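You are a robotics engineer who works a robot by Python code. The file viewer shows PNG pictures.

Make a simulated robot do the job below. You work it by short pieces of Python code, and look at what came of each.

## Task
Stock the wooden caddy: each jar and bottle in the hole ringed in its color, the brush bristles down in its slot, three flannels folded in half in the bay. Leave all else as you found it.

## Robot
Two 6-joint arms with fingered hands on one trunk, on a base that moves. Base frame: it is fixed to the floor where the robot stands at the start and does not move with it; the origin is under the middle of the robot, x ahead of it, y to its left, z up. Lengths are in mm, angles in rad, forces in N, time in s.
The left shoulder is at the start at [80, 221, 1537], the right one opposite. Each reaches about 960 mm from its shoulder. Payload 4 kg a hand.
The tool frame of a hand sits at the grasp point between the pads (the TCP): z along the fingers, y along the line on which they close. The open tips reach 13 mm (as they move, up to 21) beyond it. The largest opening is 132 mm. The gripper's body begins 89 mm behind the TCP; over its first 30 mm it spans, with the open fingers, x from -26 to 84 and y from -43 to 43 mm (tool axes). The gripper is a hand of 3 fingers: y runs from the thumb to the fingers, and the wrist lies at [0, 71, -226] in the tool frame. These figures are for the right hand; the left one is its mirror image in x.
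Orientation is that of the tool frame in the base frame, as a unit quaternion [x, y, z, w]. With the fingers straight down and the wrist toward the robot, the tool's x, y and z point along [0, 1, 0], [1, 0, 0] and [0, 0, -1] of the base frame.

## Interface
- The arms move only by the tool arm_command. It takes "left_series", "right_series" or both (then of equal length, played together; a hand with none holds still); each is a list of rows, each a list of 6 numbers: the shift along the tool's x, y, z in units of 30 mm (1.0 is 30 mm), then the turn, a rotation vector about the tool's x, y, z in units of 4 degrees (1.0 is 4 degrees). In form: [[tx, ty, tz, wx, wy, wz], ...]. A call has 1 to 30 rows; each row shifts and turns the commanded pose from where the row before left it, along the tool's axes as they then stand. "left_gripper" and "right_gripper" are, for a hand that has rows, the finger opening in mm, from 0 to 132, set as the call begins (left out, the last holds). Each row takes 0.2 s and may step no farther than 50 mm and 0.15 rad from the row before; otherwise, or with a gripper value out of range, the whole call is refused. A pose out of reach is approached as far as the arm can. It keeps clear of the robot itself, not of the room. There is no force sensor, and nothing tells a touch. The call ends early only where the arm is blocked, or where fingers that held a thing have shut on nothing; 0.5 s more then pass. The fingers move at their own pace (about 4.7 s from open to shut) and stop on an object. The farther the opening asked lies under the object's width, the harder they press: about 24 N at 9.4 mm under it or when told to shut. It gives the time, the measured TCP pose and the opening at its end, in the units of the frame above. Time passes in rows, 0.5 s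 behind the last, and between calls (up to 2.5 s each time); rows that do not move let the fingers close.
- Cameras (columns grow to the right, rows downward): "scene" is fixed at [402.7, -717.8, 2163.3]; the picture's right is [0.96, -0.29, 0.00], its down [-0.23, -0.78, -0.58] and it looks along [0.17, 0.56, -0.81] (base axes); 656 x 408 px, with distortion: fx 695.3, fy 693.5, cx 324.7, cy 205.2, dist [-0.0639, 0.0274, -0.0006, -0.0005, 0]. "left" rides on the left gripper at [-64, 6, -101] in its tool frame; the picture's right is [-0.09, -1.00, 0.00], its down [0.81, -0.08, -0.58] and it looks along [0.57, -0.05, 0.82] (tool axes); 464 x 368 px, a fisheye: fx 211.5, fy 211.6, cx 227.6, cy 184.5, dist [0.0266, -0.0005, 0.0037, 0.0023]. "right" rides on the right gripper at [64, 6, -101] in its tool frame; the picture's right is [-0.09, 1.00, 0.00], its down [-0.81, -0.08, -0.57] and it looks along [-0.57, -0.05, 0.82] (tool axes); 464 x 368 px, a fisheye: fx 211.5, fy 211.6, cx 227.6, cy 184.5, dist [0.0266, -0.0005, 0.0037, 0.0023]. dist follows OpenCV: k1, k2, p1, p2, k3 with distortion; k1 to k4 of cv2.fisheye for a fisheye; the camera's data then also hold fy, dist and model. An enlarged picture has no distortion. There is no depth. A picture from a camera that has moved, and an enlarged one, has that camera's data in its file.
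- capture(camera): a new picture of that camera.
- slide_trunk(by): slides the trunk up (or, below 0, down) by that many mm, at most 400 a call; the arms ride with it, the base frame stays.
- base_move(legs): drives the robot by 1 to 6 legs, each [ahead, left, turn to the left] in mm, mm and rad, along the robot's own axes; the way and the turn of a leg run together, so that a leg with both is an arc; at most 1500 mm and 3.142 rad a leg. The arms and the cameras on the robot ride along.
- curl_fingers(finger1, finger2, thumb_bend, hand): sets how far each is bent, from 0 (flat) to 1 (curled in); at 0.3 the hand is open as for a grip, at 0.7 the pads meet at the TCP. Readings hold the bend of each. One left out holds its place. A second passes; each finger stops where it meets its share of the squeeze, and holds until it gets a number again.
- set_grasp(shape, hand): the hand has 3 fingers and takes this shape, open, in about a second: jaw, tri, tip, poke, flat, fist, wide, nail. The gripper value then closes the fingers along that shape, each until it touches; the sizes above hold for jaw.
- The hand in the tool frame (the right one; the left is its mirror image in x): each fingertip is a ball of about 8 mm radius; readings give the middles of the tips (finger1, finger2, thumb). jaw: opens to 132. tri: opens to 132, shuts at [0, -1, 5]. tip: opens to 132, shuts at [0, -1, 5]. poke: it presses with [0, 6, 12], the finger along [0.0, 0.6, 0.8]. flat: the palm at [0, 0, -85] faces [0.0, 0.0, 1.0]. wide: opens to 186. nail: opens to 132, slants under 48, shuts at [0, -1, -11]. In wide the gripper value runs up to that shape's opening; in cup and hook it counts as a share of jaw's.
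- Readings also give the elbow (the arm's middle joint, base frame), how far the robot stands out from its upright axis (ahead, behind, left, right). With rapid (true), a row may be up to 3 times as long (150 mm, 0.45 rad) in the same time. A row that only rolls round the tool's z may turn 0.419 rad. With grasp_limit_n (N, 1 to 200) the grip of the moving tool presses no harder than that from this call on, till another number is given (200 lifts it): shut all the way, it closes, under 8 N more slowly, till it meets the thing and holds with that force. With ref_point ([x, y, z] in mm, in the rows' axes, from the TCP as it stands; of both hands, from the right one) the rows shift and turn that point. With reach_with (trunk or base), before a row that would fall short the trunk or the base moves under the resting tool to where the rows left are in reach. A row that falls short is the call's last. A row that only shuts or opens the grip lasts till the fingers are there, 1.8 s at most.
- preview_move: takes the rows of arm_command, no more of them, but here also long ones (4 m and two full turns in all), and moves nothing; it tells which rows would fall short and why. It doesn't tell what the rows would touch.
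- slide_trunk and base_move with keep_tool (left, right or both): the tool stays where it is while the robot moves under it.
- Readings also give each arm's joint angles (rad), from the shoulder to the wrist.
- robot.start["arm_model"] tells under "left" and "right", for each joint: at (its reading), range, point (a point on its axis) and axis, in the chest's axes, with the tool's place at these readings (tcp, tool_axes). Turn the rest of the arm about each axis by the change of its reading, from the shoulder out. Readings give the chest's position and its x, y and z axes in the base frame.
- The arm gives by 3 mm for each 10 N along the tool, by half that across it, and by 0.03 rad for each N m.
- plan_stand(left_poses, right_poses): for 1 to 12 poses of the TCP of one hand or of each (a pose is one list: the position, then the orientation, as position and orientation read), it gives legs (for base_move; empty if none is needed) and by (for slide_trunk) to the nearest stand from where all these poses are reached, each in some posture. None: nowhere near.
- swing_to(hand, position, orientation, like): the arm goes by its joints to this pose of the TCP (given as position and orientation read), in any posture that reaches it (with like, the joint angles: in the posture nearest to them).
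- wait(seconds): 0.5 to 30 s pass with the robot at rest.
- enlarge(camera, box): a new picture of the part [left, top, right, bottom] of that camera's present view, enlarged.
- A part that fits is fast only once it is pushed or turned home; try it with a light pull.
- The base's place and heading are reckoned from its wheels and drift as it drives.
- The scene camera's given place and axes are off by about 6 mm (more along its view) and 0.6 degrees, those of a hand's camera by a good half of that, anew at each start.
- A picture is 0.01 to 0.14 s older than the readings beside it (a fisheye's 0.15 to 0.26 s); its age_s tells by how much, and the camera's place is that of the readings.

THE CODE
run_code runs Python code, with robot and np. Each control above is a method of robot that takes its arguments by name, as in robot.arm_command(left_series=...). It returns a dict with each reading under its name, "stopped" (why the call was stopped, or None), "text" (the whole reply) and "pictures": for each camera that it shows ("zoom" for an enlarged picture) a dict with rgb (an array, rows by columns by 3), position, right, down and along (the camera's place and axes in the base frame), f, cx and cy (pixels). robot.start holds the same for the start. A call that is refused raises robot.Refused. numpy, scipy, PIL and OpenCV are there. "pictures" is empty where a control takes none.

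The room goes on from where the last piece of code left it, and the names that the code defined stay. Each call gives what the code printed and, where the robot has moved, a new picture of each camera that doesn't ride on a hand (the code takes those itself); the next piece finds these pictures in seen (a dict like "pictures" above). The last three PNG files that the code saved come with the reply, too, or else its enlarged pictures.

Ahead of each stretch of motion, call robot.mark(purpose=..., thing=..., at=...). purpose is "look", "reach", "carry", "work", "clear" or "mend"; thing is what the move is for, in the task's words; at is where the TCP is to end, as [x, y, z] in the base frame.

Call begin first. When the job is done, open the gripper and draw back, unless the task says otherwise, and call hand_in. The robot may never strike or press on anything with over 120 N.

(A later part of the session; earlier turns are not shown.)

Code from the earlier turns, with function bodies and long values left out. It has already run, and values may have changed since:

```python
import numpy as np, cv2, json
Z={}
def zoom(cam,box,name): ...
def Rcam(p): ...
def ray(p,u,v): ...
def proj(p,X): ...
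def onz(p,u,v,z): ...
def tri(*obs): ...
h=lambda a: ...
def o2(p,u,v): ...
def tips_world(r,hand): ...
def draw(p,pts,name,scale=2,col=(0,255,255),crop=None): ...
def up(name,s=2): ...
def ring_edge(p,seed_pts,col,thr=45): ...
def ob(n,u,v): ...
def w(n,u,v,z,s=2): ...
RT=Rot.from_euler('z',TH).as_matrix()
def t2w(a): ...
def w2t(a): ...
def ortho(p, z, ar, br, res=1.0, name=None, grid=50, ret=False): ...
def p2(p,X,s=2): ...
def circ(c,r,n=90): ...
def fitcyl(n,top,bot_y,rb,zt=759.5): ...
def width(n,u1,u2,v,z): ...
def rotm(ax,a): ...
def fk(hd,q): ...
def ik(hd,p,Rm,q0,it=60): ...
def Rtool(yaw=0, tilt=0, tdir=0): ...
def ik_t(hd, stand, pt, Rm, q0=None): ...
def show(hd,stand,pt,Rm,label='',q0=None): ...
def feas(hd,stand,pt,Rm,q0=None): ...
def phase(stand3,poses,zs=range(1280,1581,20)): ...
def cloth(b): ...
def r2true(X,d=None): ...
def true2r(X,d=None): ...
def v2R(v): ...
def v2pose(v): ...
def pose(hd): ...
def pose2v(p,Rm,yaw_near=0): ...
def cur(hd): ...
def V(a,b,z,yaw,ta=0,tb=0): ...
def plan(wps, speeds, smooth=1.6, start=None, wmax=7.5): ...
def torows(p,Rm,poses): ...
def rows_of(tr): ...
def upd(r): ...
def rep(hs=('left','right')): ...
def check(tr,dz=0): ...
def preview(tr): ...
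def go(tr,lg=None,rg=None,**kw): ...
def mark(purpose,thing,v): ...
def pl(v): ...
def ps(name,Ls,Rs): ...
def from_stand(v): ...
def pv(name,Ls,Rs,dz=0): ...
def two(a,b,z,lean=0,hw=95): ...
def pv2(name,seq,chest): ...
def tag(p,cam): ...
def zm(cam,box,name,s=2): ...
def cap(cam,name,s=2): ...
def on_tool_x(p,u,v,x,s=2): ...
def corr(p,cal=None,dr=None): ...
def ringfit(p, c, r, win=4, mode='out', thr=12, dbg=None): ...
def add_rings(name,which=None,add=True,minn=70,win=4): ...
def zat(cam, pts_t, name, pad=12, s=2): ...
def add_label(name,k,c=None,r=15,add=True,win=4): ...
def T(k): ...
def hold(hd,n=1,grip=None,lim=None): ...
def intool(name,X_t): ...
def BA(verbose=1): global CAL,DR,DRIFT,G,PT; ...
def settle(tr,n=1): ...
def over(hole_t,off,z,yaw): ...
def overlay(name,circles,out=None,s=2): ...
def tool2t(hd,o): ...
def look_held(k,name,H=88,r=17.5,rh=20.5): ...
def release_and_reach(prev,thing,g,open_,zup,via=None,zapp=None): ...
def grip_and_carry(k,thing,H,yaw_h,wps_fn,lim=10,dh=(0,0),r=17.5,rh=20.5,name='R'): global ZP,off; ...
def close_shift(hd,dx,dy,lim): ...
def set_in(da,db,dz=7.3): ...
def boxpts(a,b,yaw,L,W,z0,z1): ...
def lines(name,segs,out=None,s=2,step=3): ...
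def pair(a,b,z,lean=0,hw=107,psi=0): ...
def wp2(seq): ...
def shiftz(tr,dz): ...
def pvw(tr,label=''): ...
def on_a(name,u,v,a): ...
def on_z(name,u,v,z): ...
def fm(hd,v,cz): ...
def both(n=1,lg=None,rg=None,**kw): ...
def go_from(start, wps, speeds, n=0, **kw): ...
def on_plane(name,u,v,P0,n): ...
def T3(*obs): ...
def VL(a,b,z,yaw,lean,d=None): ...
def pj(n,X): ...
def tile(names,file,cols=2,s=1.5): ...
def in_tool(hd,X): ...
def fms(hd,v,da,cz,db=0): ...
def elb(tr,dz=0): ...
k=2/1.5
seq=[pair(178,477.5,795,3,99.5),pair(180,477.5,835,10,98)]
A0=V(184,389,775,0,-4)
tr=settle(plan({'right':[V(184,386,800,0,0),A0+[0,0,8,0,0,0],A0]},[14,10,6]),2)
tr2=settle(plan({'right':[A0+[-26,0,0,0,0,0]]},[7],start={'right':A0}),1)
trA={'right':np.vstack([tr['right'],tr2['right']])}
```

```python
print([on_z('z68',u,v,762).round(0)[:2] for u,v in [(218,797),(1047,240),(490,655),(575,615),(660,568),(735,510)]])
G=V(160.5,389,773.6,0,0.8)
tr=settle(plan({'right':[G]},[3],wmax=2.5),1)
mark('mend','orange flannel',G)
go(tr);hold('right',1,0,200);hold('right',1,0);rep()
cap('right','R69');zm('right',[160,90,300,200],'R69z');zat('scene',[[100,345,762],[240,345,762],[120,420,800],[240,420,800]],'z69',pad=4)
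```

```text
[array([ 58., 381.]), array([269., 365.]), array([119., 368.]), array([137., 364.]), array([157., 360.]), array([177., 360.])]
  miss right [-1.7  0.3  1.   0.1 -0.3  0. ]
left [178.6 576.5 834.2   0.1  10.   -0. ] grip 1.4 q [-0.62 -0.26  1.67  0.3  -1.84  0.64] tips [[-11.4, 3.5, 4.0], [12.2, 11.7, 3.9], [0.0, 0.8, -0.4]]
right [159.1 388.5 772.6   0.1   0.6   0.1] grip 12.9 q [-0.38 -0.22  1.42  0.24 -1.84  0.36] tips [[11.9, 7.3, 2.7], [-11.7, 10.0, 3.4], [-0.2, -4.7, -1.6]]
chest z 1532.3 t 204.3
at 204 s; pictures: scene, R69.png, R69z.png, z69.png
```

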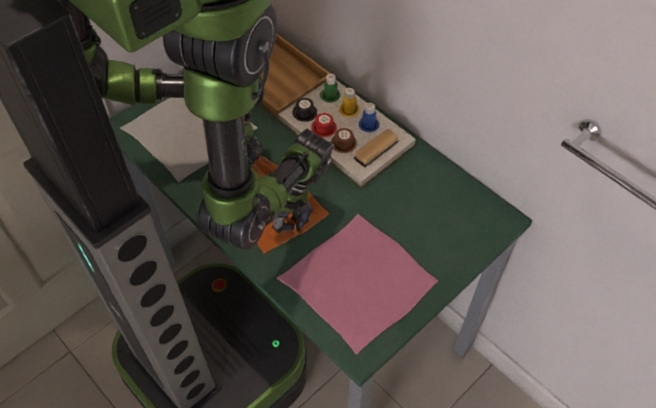

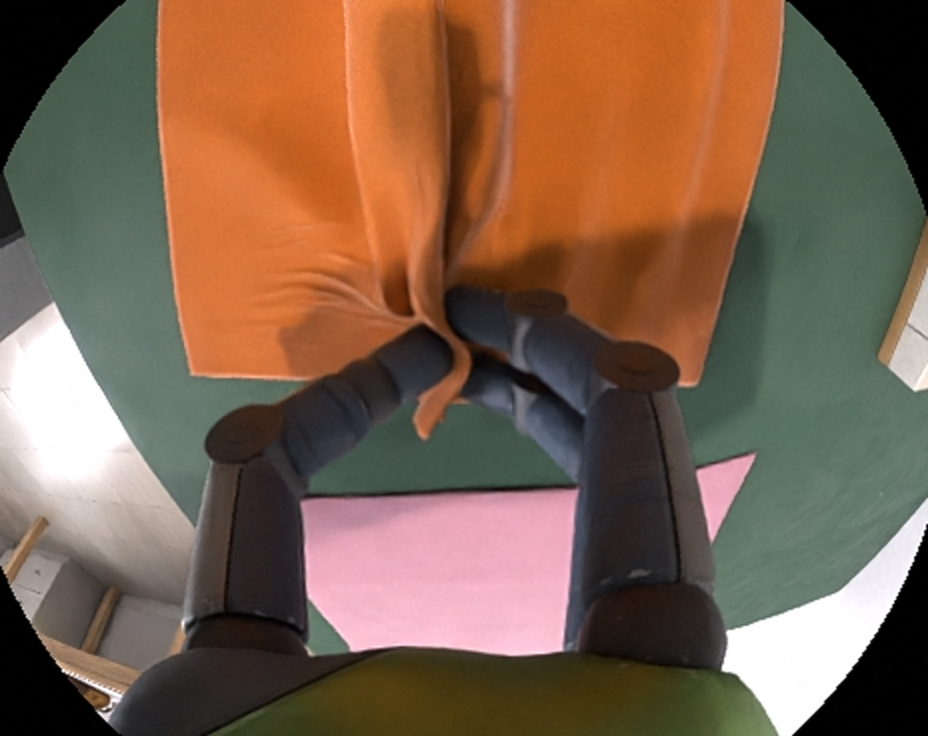

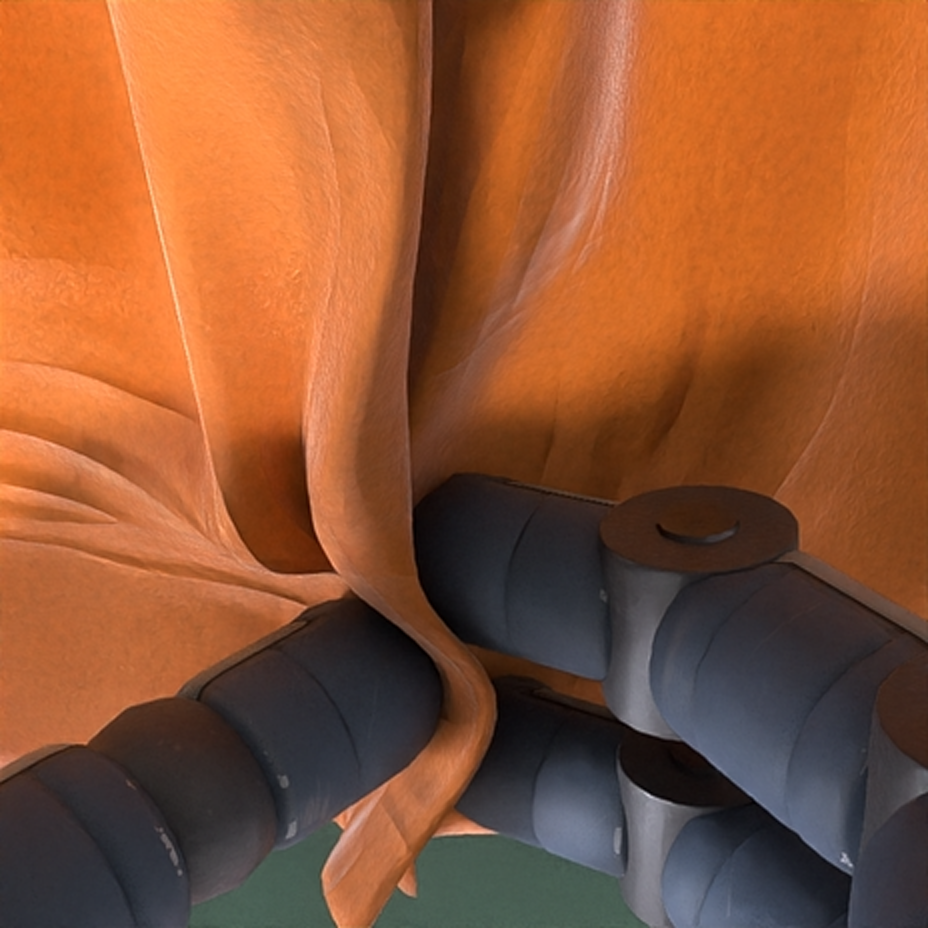

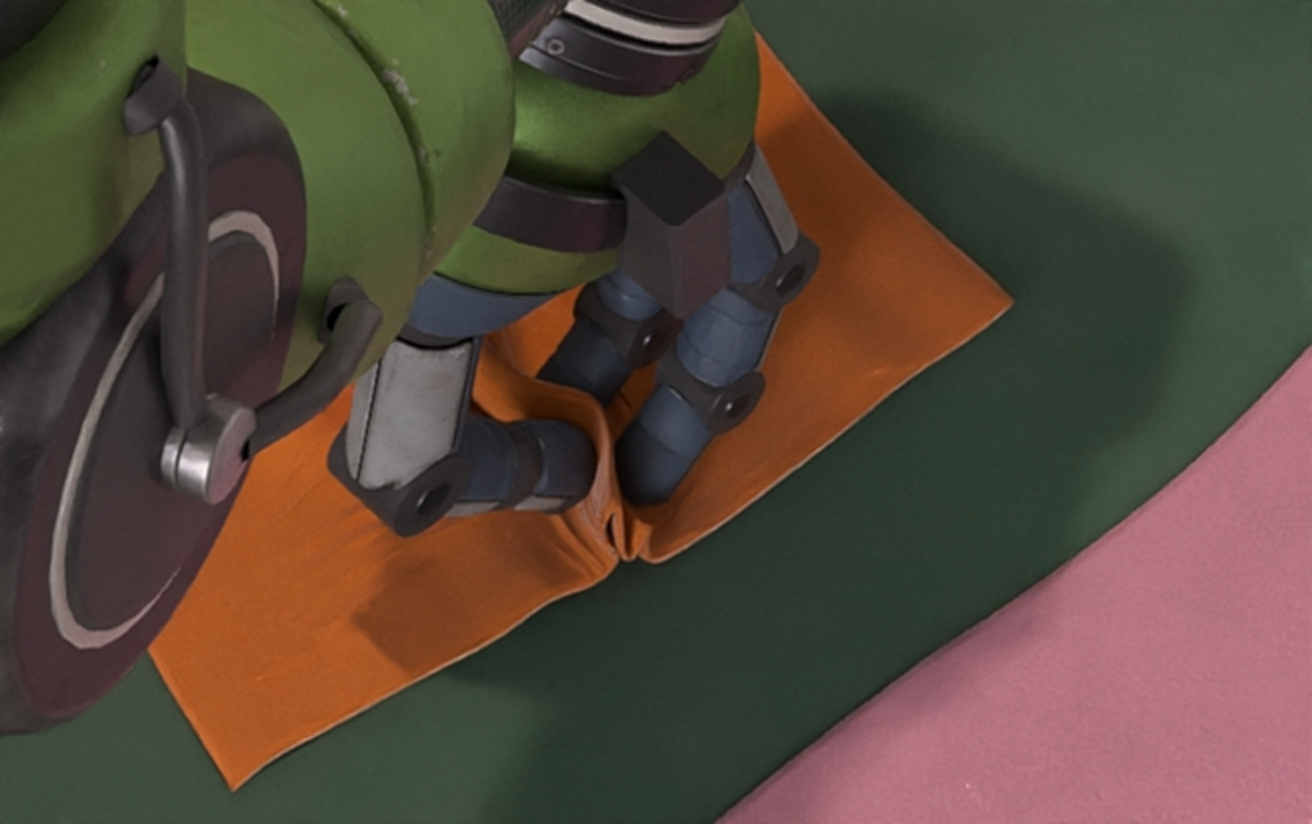

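```python
seq=[(V(178.6,576.5,836,0,10),V(166,386,800,0,5)),(V(180,577,850,0,13),V(178,383,848,0,13)),pair(205,485,905,26,97)]
tr=settle(plan(wp2(seq),[10,16,20]),3)
check(tr)
if pvw(tr):
    mark('carry','orange flannel',seq[-1][1])
    go(tr);rep()
    cap('left','L70');cap('right','R70');zat('scene',[[140,345,762],[280,345,762],[160,480,910],[260,480,910]],'z70',pad=4)
```

```text
check left rows 14 err 0.0 margin (np.float64(0.16), 4, 0) end q [-0.68 -0.37  1.96  0.16 -1.78  0.7 ] wrist max a 209 b 798 elbow min z 1160
 check right rows 14 err 0.0 margin (np.float64(0.14), 4, 3) end q [-0.47 -0.46  2.02  0.11 -1.78  0.49] wrist max a 226 b 388 elbow min z 1158
 every row is in reach
  miss left [-0.2 -0.4  0.7  0.1 -0.  -0.2]
  miss right [-0.4  0.1  0.4 -0.2  0.1 -0.2]
left [204.8 581.6 905.7   0.1  26.   -0.2] grip 1.7 q [-0.69 -0.38  1.97  0.16 -1.78  0.71] tips [[-11.4, 3.5, 4.0], [12.2, 11.7, 3.9], [0.0, 0.8, -0.4]]
right [204.6 388.1 905.4  -0.2  26.1  -0.2] grip 11.5 q [-0.48 -0.47  2.03  0.11 -1.78  0.49] tips [[11.9, 7.3, 2.7], [-11.7, 10.0, 3.4], [-0.2, -4.7, -1.6]]
chest z 1532.3 t 207.2
at 208 s; pictures: scene, L70.png, R70.png, z70.png
```

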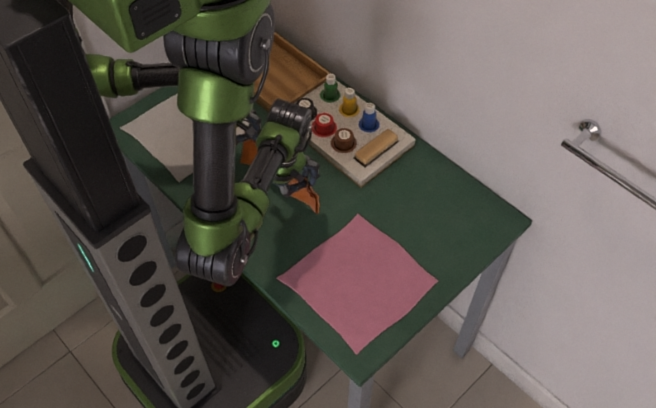

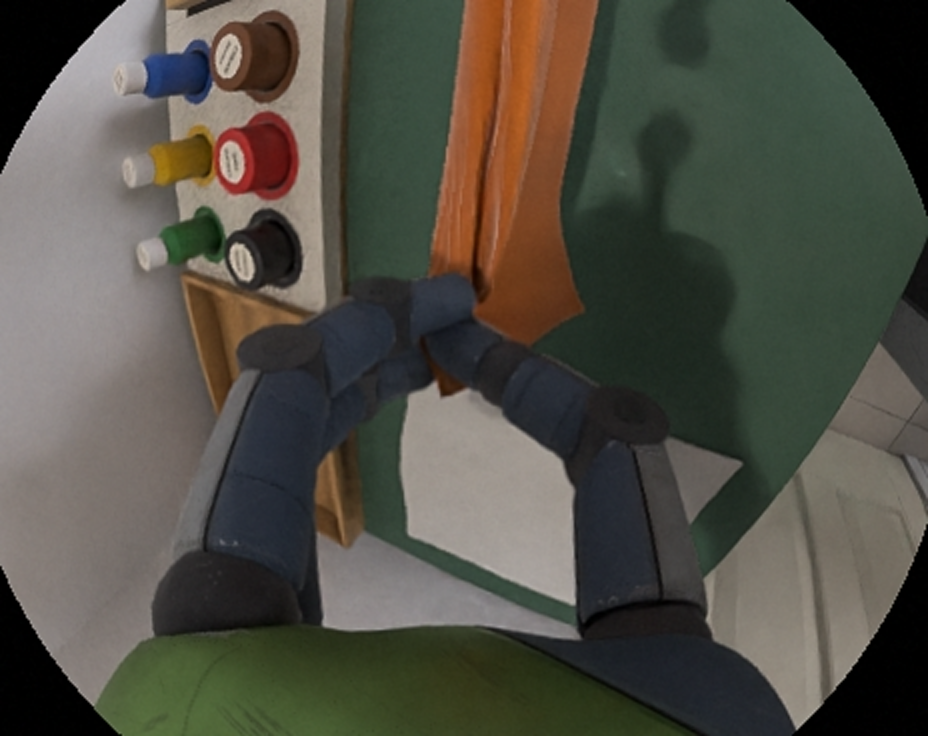

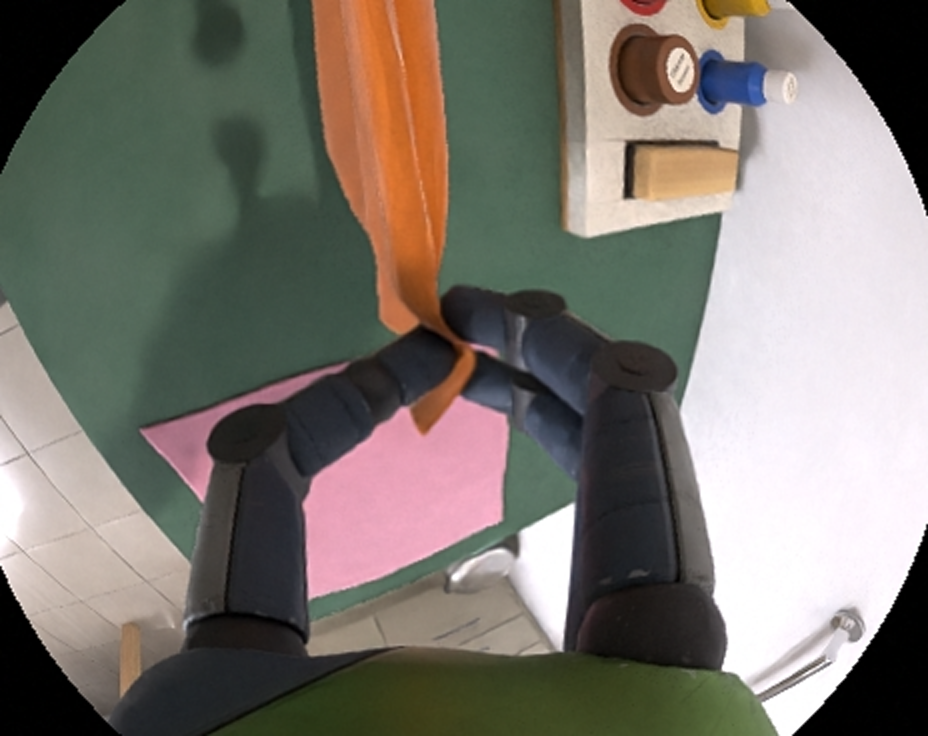

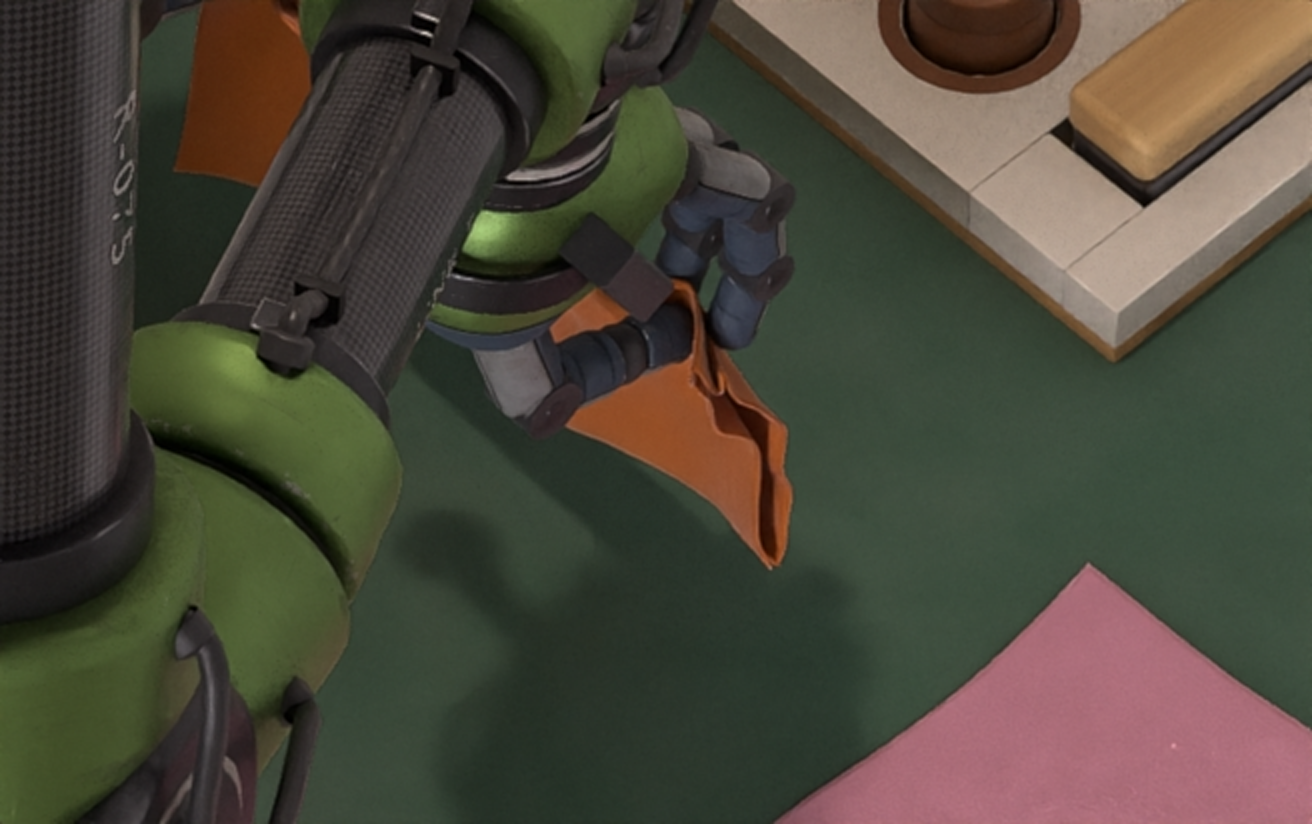

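```python
print(T3(('L70',584,311),('z70',175,170)))
zm('right',[150,60,250,190],'R70z');zm('left',[200,60,330,190],'L70z')
for b in (360,355,350): 
    o,d=ray(corr(Z['z70']),h(772),h(568));o=w2t(o);d=d@RT;print((o+d*(b-o[1])/d[1]).round(0))
HW=97
seq=[pair(270,530,945,34,HW),pair(385,680,985,38,HW),pair(480,800,988,38,HW),pair(532,834,985,38,HW)]
tr=settle(plan(wp2(seq),[32,38,36,22],smooth=2.4),2)
check(tr);pvw(tr)
E=elb(tr);print(E['left'][:,1].max(),E['left'][:,4].max())
lay=[pair(532,834,885,38,HW),pair(520,834,868,36,HW),pair(470,834,822,30,HW),pair(435,834,800,25,HW)]
for cz in (1450,1432,1415):
    print(cz,['%.2f/%.2f'%(fm('left',l,cz)[0],fm('right',r,cz)[0]) for l,r in lay])
```

```text
(array([181., 610., 793.]), [0.0, 0.0])
[213. 360. 797.]
[209. 355. 807.]
[204. 350. 817.]
 check left rows 20 err 0.0 margin (np.float64(0.14), 4, 9) end q [ 0.4   0.35  1.37 -0.01 -1.75 -0.4 ] wrist max a 449 b 931 elbow min z 1156
 check right rows 20 err 1.5 margin (np.float64(0.17), 4, 6) end q [-0.76  1.    0.21  0.03 -1.23  0.75] wrist max a 447 b 735 elbow min z 1156
 every row is in reach
797.1040661921521 931.008012781852
1450 ['0.31/-0.05', '0.31/-0.06', '0.30/-0.09', '0.27/-0.09']
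1432 ['0.25/0.08', '0.26/-0.01', '0.25/-0.04', '0.21/-0.04']
1415 ['0.21/0.16', '0.21/0.13', '0.20/0.11', '0.16/0.10']
at 208 s; pictures: scene, R70z.png, L70z.png
```

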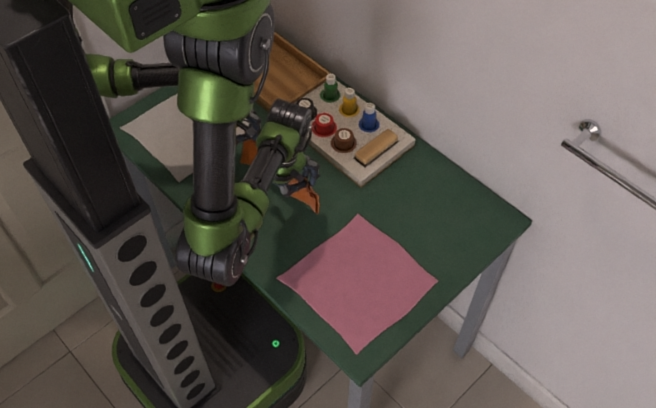

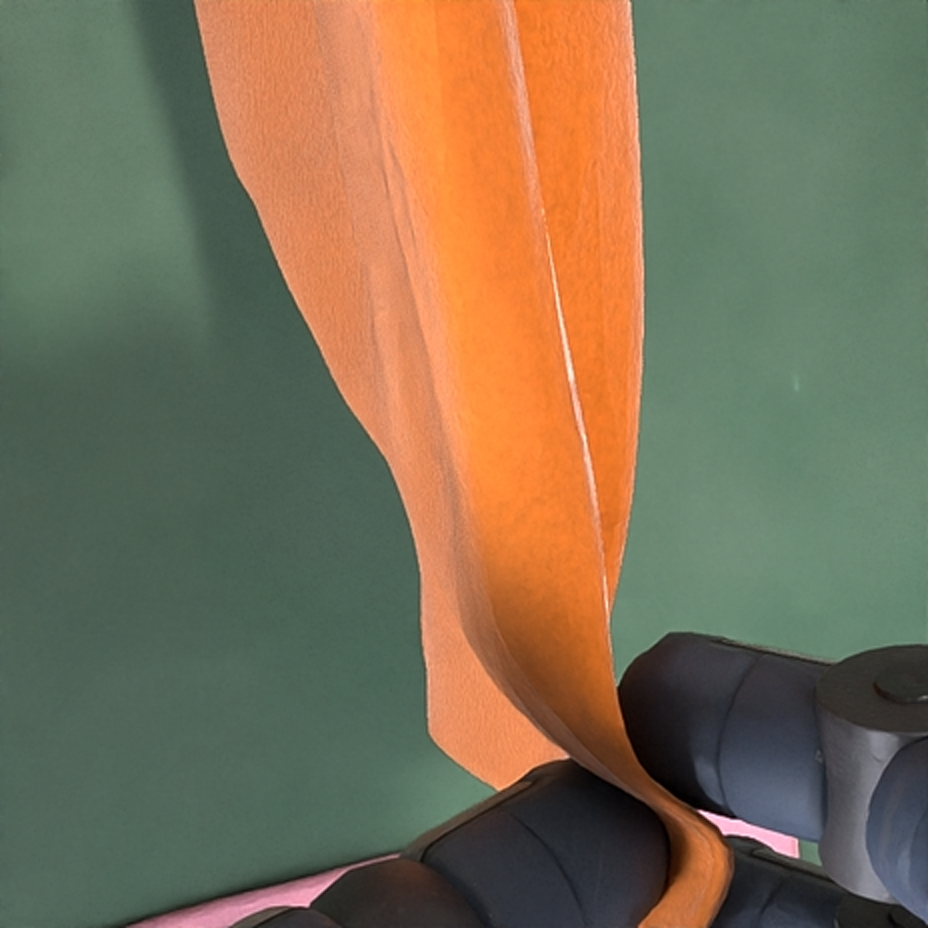

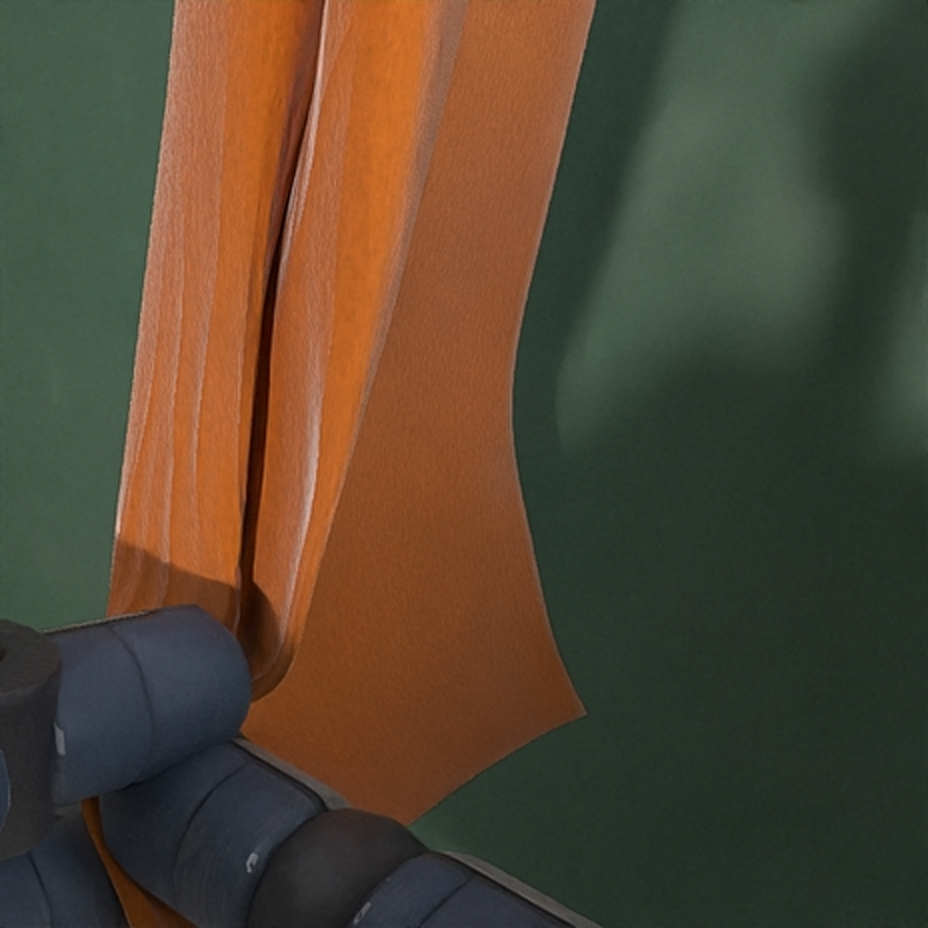

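```python
seq=[pair(270,530,950,35,HW),pair(385,680,992,39,HW),pair(480,800,1002,39,HW),pair(530,835,1002,38,HW)]
tr=settle(plan(wp2(seq),[32,38,34,18],smooth=2.6),2)
check(tr)
if pvw(tr):
    mark('carry','orange flannel',pair(530,835,890,38,HW)[1])
    r=go(tr)
    if not r['stopped']:
        cap('left','L71',0);cap('right','R71',0);tile(['L71','R71'],'t1.png')
    rep()
```

```text
check left rows 21 err 0.0 margin (np.float64(0.14), 4, 11) end q [ 0.4   0.34  1.42 -0.01 -1.8  -0.41] wrist max a 447 b 932 elbow min z 1156
 check right rows 21 err 0.0 margin (np.float64(0.17), 4, 7) end q [-0.76  0.9   0.47  0.03 -1.4   0.76] wrist max a 447 b 738 elbow min z 1156
 every row is in reach
  miss left [-0.8 -0.6  0.8  0.   0.1 -0.1]
  miss right [ 0.   0.2 -1.7  0.3  0.1  0.3]
left [ 529.2  931.4 1002.8    0.    38.1   -0.1] grip 1.7 q [ 0.4   0.32  1.47 -0.01 -1.82 -0.41] tips [[-11.4, 3.5, 4.0], [12.2, 11.7, 3.9], [0.0, 0.8, -0.4]]
right [ 530.   738.2 1000.3    0.3   38.1    0.3] grip 11.5 q [-0.77  0.83  0.6   0.02 -1.45  0.76] tips [[11.9, 7.3, 2.7], [-11.7, 10.0, 3.4], [-0.3, -4.2, -0.9]]
chest z 1532.3 t 213.4
at 214 s; pictures: scene, t1.png
```

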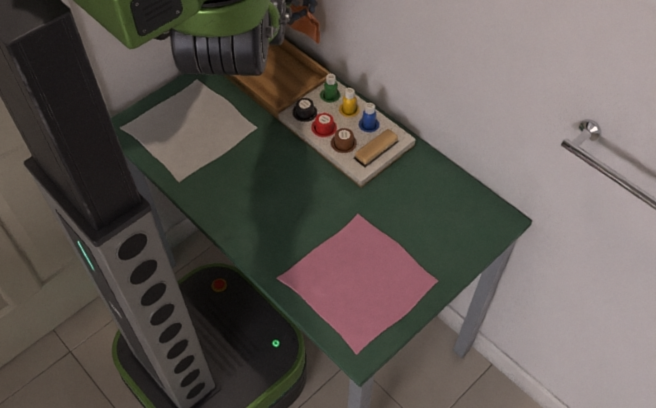

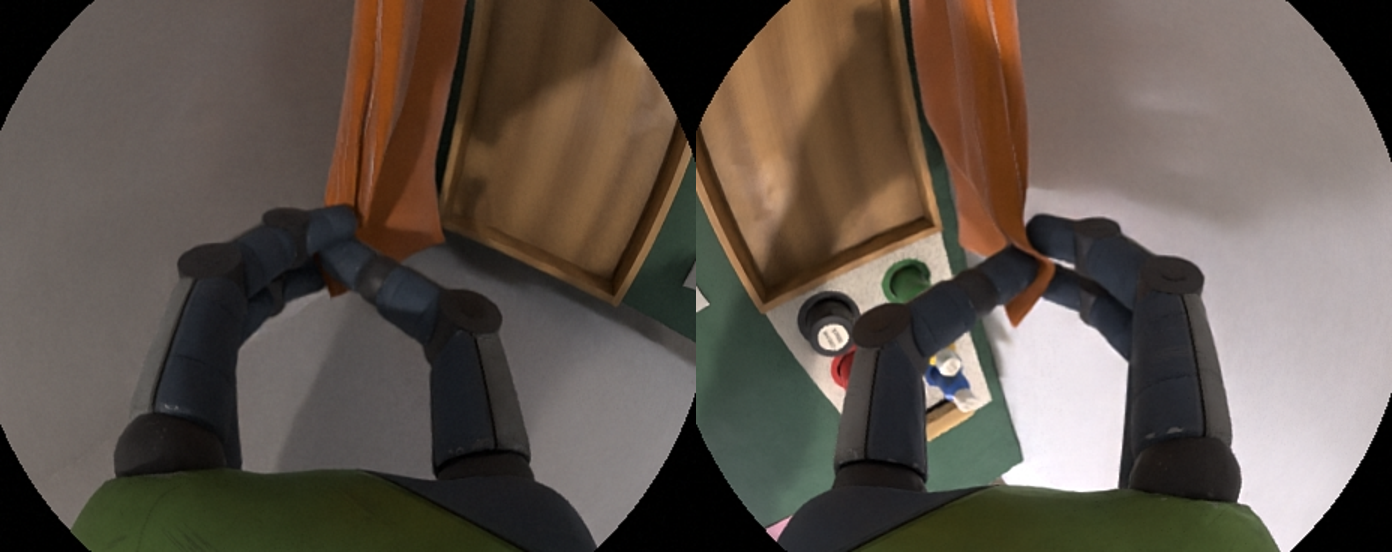

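```python
zat('scene',[[480,690,870],[580,690,870],[500,760,1010],[560,760,1010]],'z71',pad=4)
for z in (885,895): print(z,'L',[on_z('L71',u*k,v*k,z).round(0)[:2] for u,v in [(444,241),(435,170),(447,90),(464,3)]],'R',[on_z('R71',(u-696)*k,v*k,z).round(0)[:2] for u,v in [(961,243),(940,150),(920,90),(910,3)]])
print('bay',[on_z('L71',u*k,v*k,796).round(0)[:2] for u,v in [(438,218),(615,303)]],[on_z('R71',(u-696)*k,v*k,796).round(0)[:2] for u,v in [(940,232),(765,312)]])
```

```text
885 L [array([525., 965.]), array([543., 917.]), array([546., 863.]), array([543., 804.])] R [array([548., 700.]), array([548., 770.]), array([542., 812.]), array([544., 868.])]
895 L [array([522., 960.]), array([540., 915.]), array([542., 863.]), array([540., 807.])] R [array([545., 705.]), array([544., 772.]), array([538., 811.]), array([540., 865.])]
bay [array([561., 985.]), array([367., 990.])] [array([561., 675.]), array([370., 675.])]
at 214 s; pictures: z71.png
```

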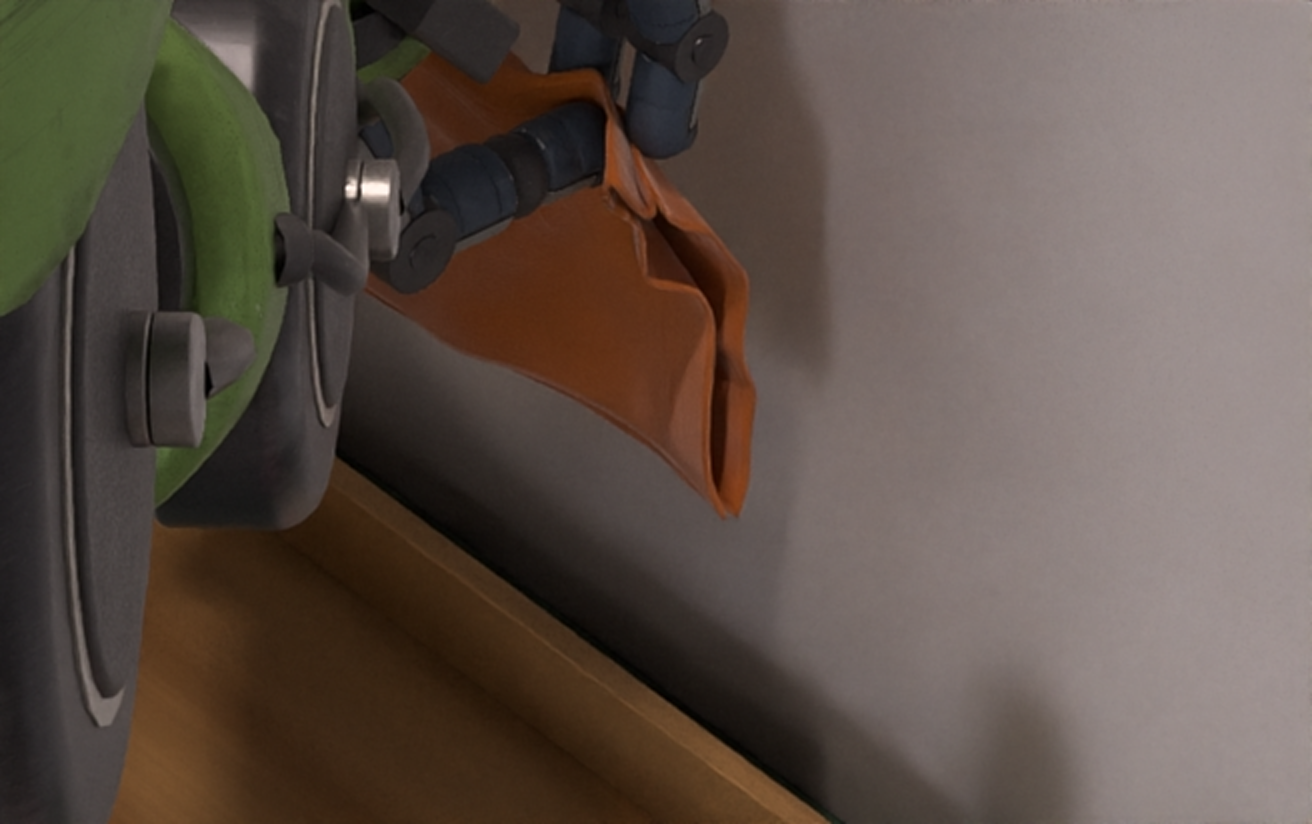

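```python
upd(robot.slide_trunk(by=-112));rep()
cap('left','L72');cap('right','R72');zat('scene',[[480,690,766],[580,690,766],[500,760,900],[560,760,900]],'z72',pad=4)
```

```text
left [529.  931.3 892.2   0.   38.1  -0.1] grip 1.7 q [ 0.4   0.32  1.47 -0.01 -1.82 -0.41] tips [[-11.4, 3.5, 4.0], [12.2, 11.7, 3.9], [0.0, 0.8, -0.4]]
right [529.6 737.9 888.4   0.4  38.1   0.1] grip 11.5 q [-0.77  0.84  0.59  0.02 -1.45  0.76] tips [[11.9, 7.3, 2.7], [-11.7, 10.0, 3.4], [-0.3, -4.2, -0.9]]
chest z 1421.0 t 215.7
at 216 s; pictures: scene, L72.png, R72.png, z72.png
```

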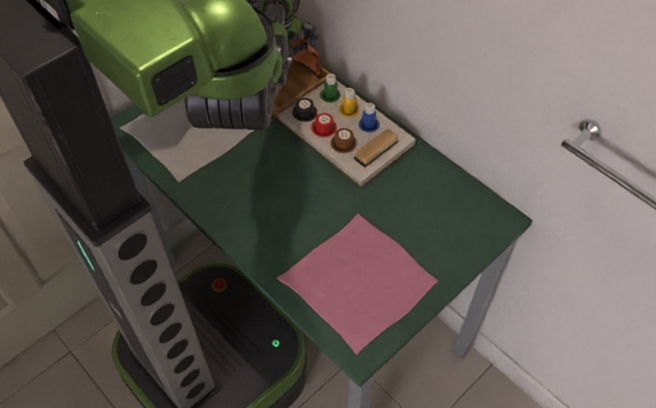

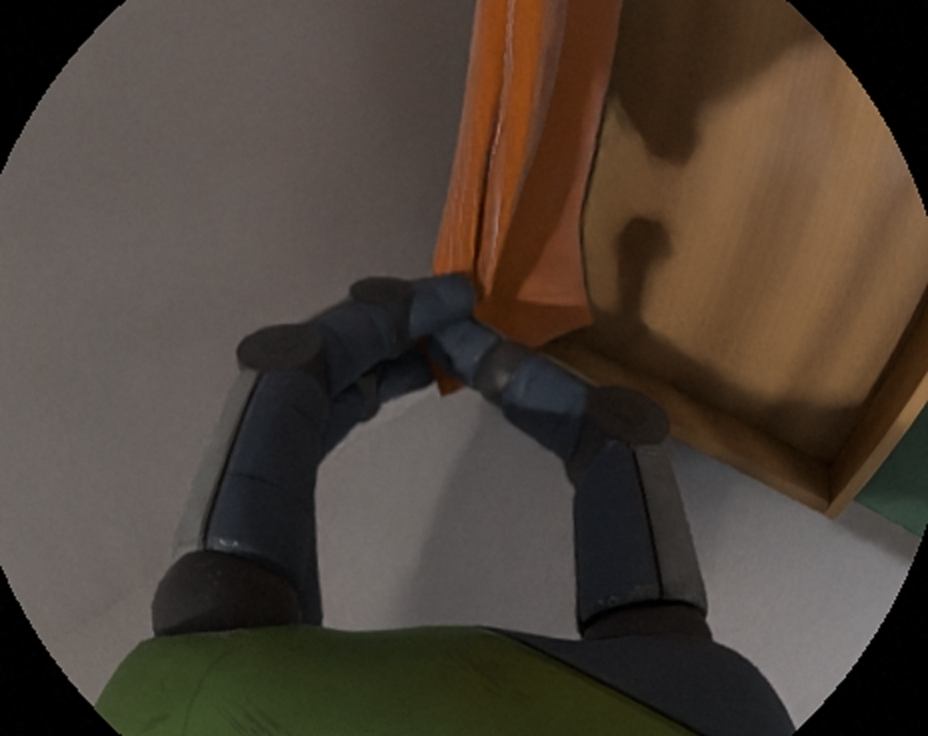

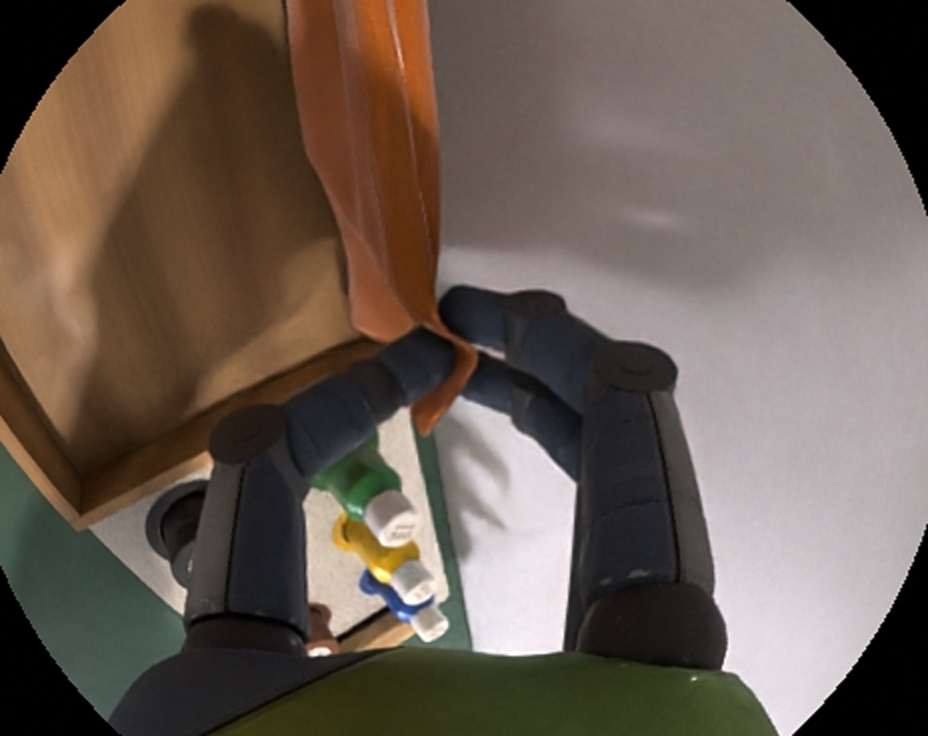

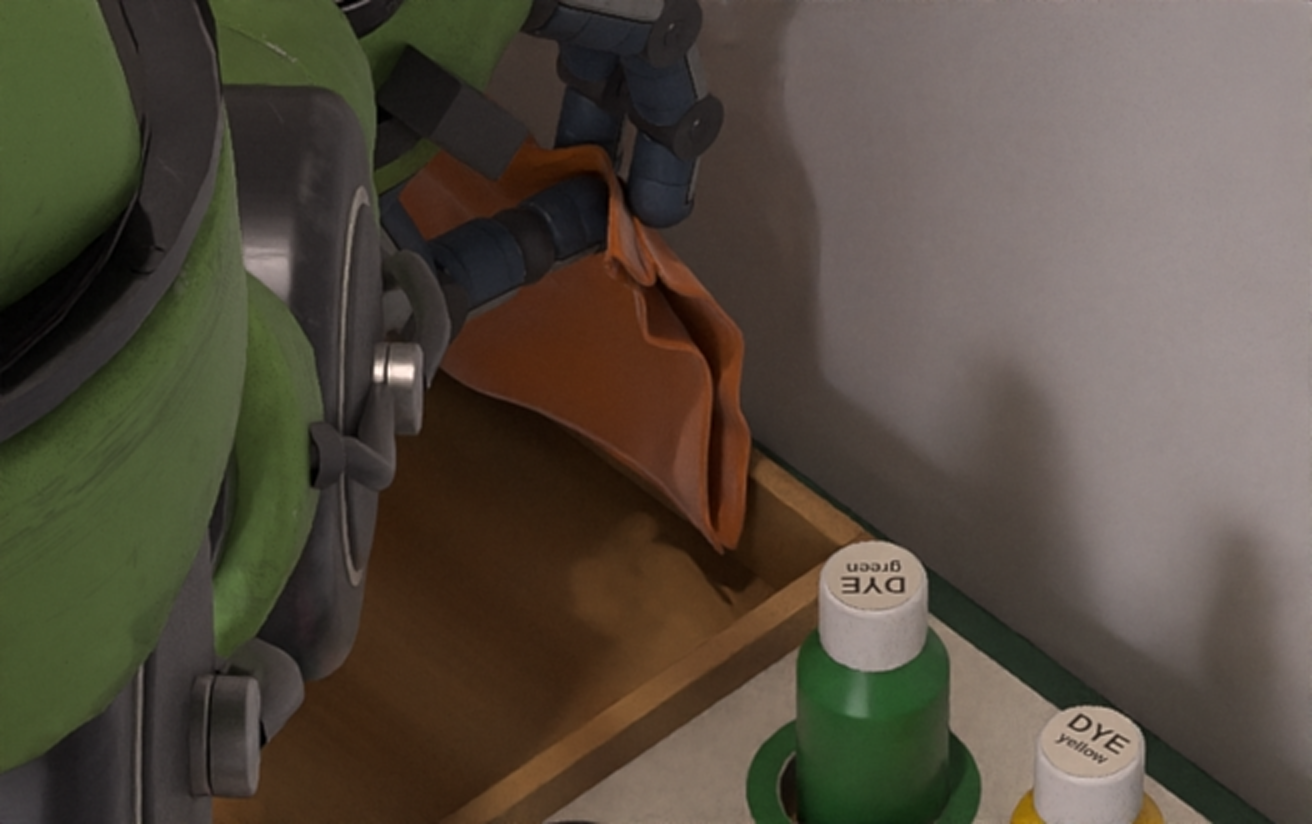

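```python
lay=[pair(525,835,882,38,HW),pair(496,835,871,35,HW),pair(458,835,838,28,HW),pair(428,835,808,22,HW)]
tr=settle(plan(wp2(lay),[8,12,15,12]),2)
check(tr)
if pvw(tr):
    mark('carry','orange flannel',lay[-1][1])
    go(tr);rep()
    cap('left','L73');cap('right','R73');zat('scene',[[380,680,766],[570,680,766],[400,800,850],[560,800,850]],'z73',pad=4)
```

```text
check left rows 15 err 0.0 margin (np.float64(0.1), 4, 12) end q [ 0.43  0.24  1.38 -0.14 -1.9  -0.46] wrist max a 445 b 932 elbow min z 1065
 check right rows 15 err 0.0 margin (np.float64(0.22), 2, 14) end q [-0.81  0.9   0.25  0.23 -1.38  0.74] wrist max a 445 b 738 elbow min z 1182
 every row is in reach
  miss left [ 0.1  1.  -1.4 -0.3 -0.1  0.1]
  miss right [ 0.5  1.4  0.1 -0.3 -0.3 -0.2]
left [428.1 933.  806.6  -0.3  21.9   0.1] grip 1.7 q [ 0.43  0.23  1.4  -0.14 -1.9  -0.47] tips [[-12.5, 3.6, 2.3], [12.2, 11.7, 3.9], [0.0, 0.8, -0.4]]
right [428.5 739.4 808.1  -0.3  21.7  -0.2] grip 11.5 q [-0.81  0.85  0.36  0.23 -1.44  0.76] tips [[11.9, 7.3, 2.7], [-11.7, 10.0, 3.4], [-0.3, -4.2, -0.9]]
chest z 1421.0 t 219.2
at 219 s; pictures: scene, L73.png, R73.png, z73.png
```

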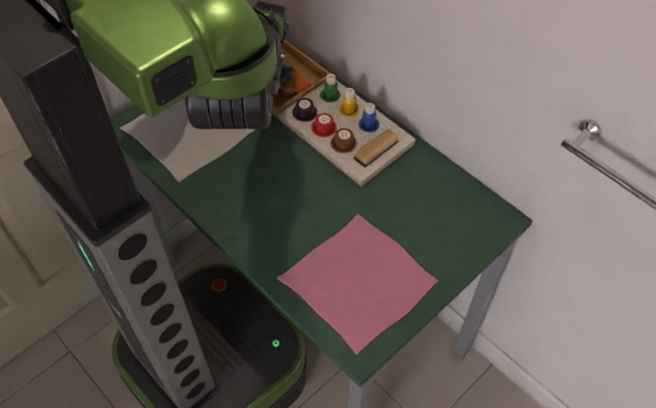

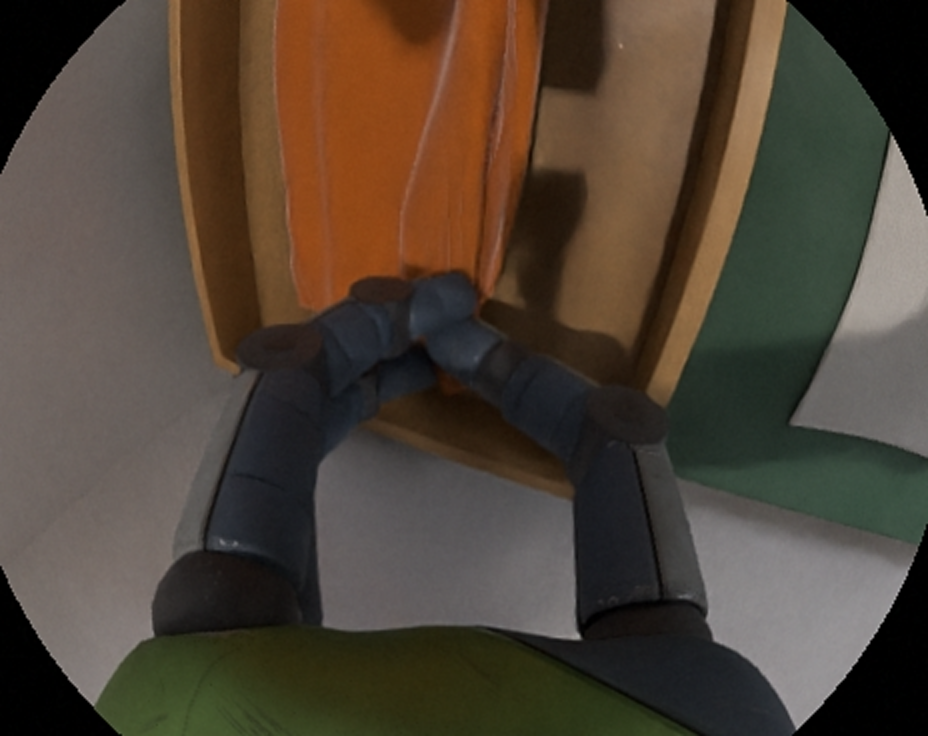

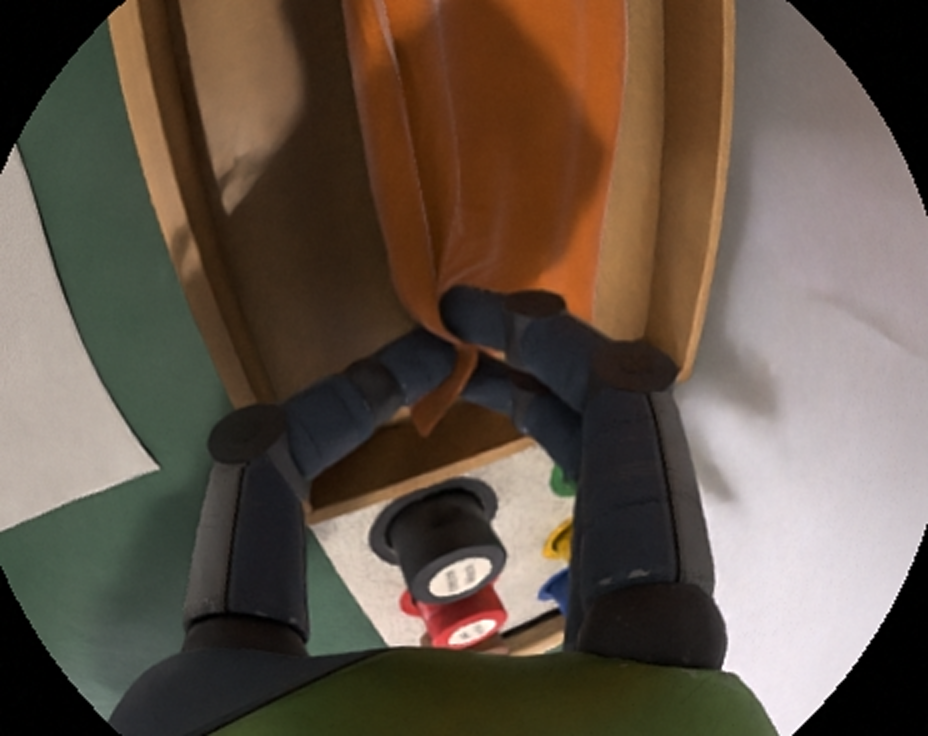

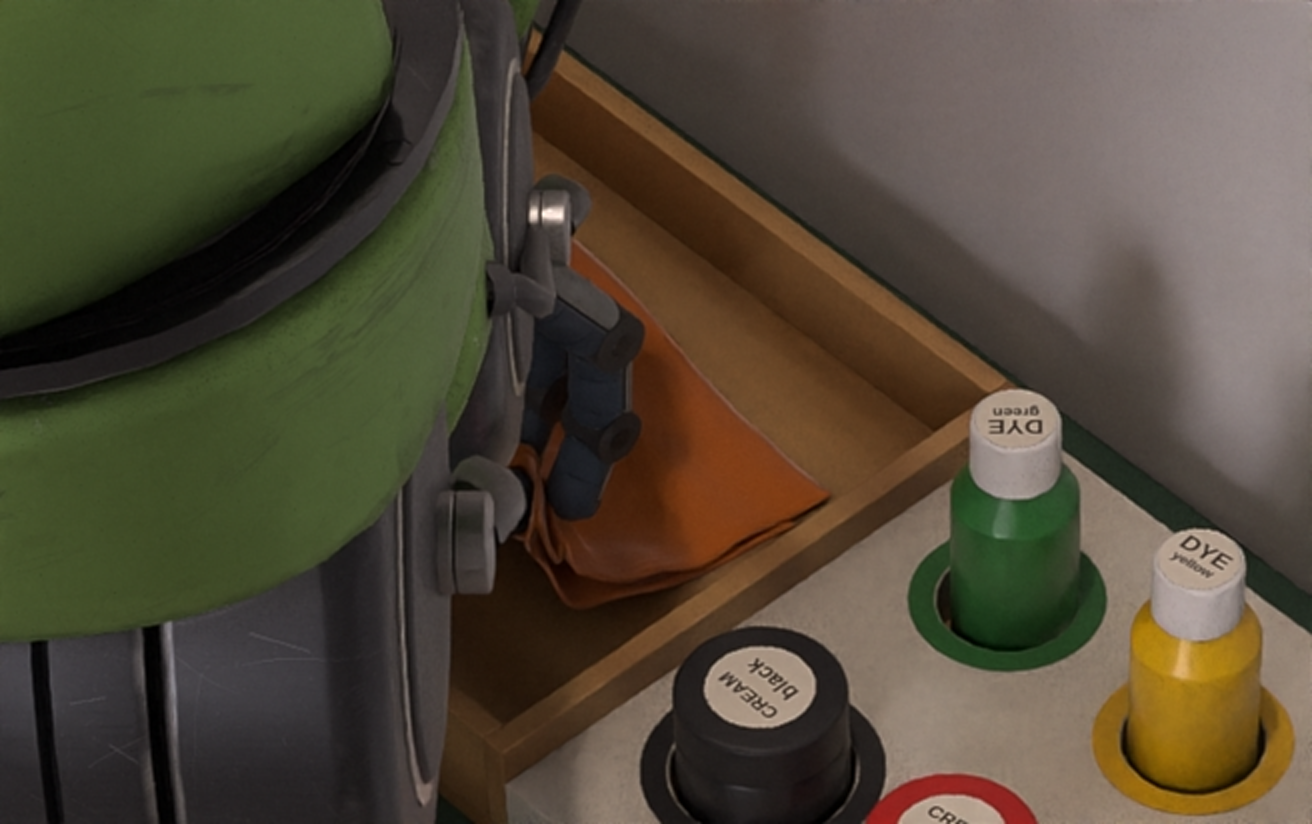

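```python
seq=[pair(426,836,810,22,HW),pair(416,836,822,24,HW),pair(405,836,865,32,HW)]
tr=settle(plan(wp2(seq),[0.7,8,18]),2)
check(tr)
if pvw(tr):
    mark('clear','orange flannel',seq[-1][1])
    go(tr,lg=30,rg=30);rep()
    cap('left','L74');cap('right','R74');zat('scene',[[380,680,766],[570,680,766],[400,800,850],[560,800,850]],'z74',pad=4)
```

```text
check left rows 14 err 0.0 margin (np.float64(0.08), 4, 13) end q [ 0.5   0.09  1.72 -0.07 -1.93 -0.52] wrist max a 409 b 933 elbow min z 1051
 check right rows 14 err 877.3 margin (np.float64(0.0), 4, 7) end q [-1.04  1.06  0.23  0.19 -1.31 -3.  ] wrist max a 522 b 868 elbow min z 1224
 every row is in reach
  miss left [-0.2 -0.3  0.4  0.3  0.1  0.2]
  miss right [-1.5 -0.9  0.7  0.2  0.1  0.3]
left [404.8 932.7 865.4   0.3  32.1   0.2] grip 28.6 q [ 0.5   0.08  1.74 -0.07 -1.93 -0.52] tips [[-12.5, 22.8, 4.8], [12.3, 22.3, 5.0], [0.3, -23.9, 4.0]]
right [403.5 738.1 865.7   0.2  32.1   0.3] grip 30.2 q [-0.89  0.54  1.08  0.11 -1.7   0.9 ] tips [[11.5, 22.5, 4.0], [-12.1, 23.1, 5.2], [0.2, -24.3, 4.7]]
chest z 1421.0 t 222.7
at 223 s; pictures: scene, L74.png, R74.png, z74.png
```

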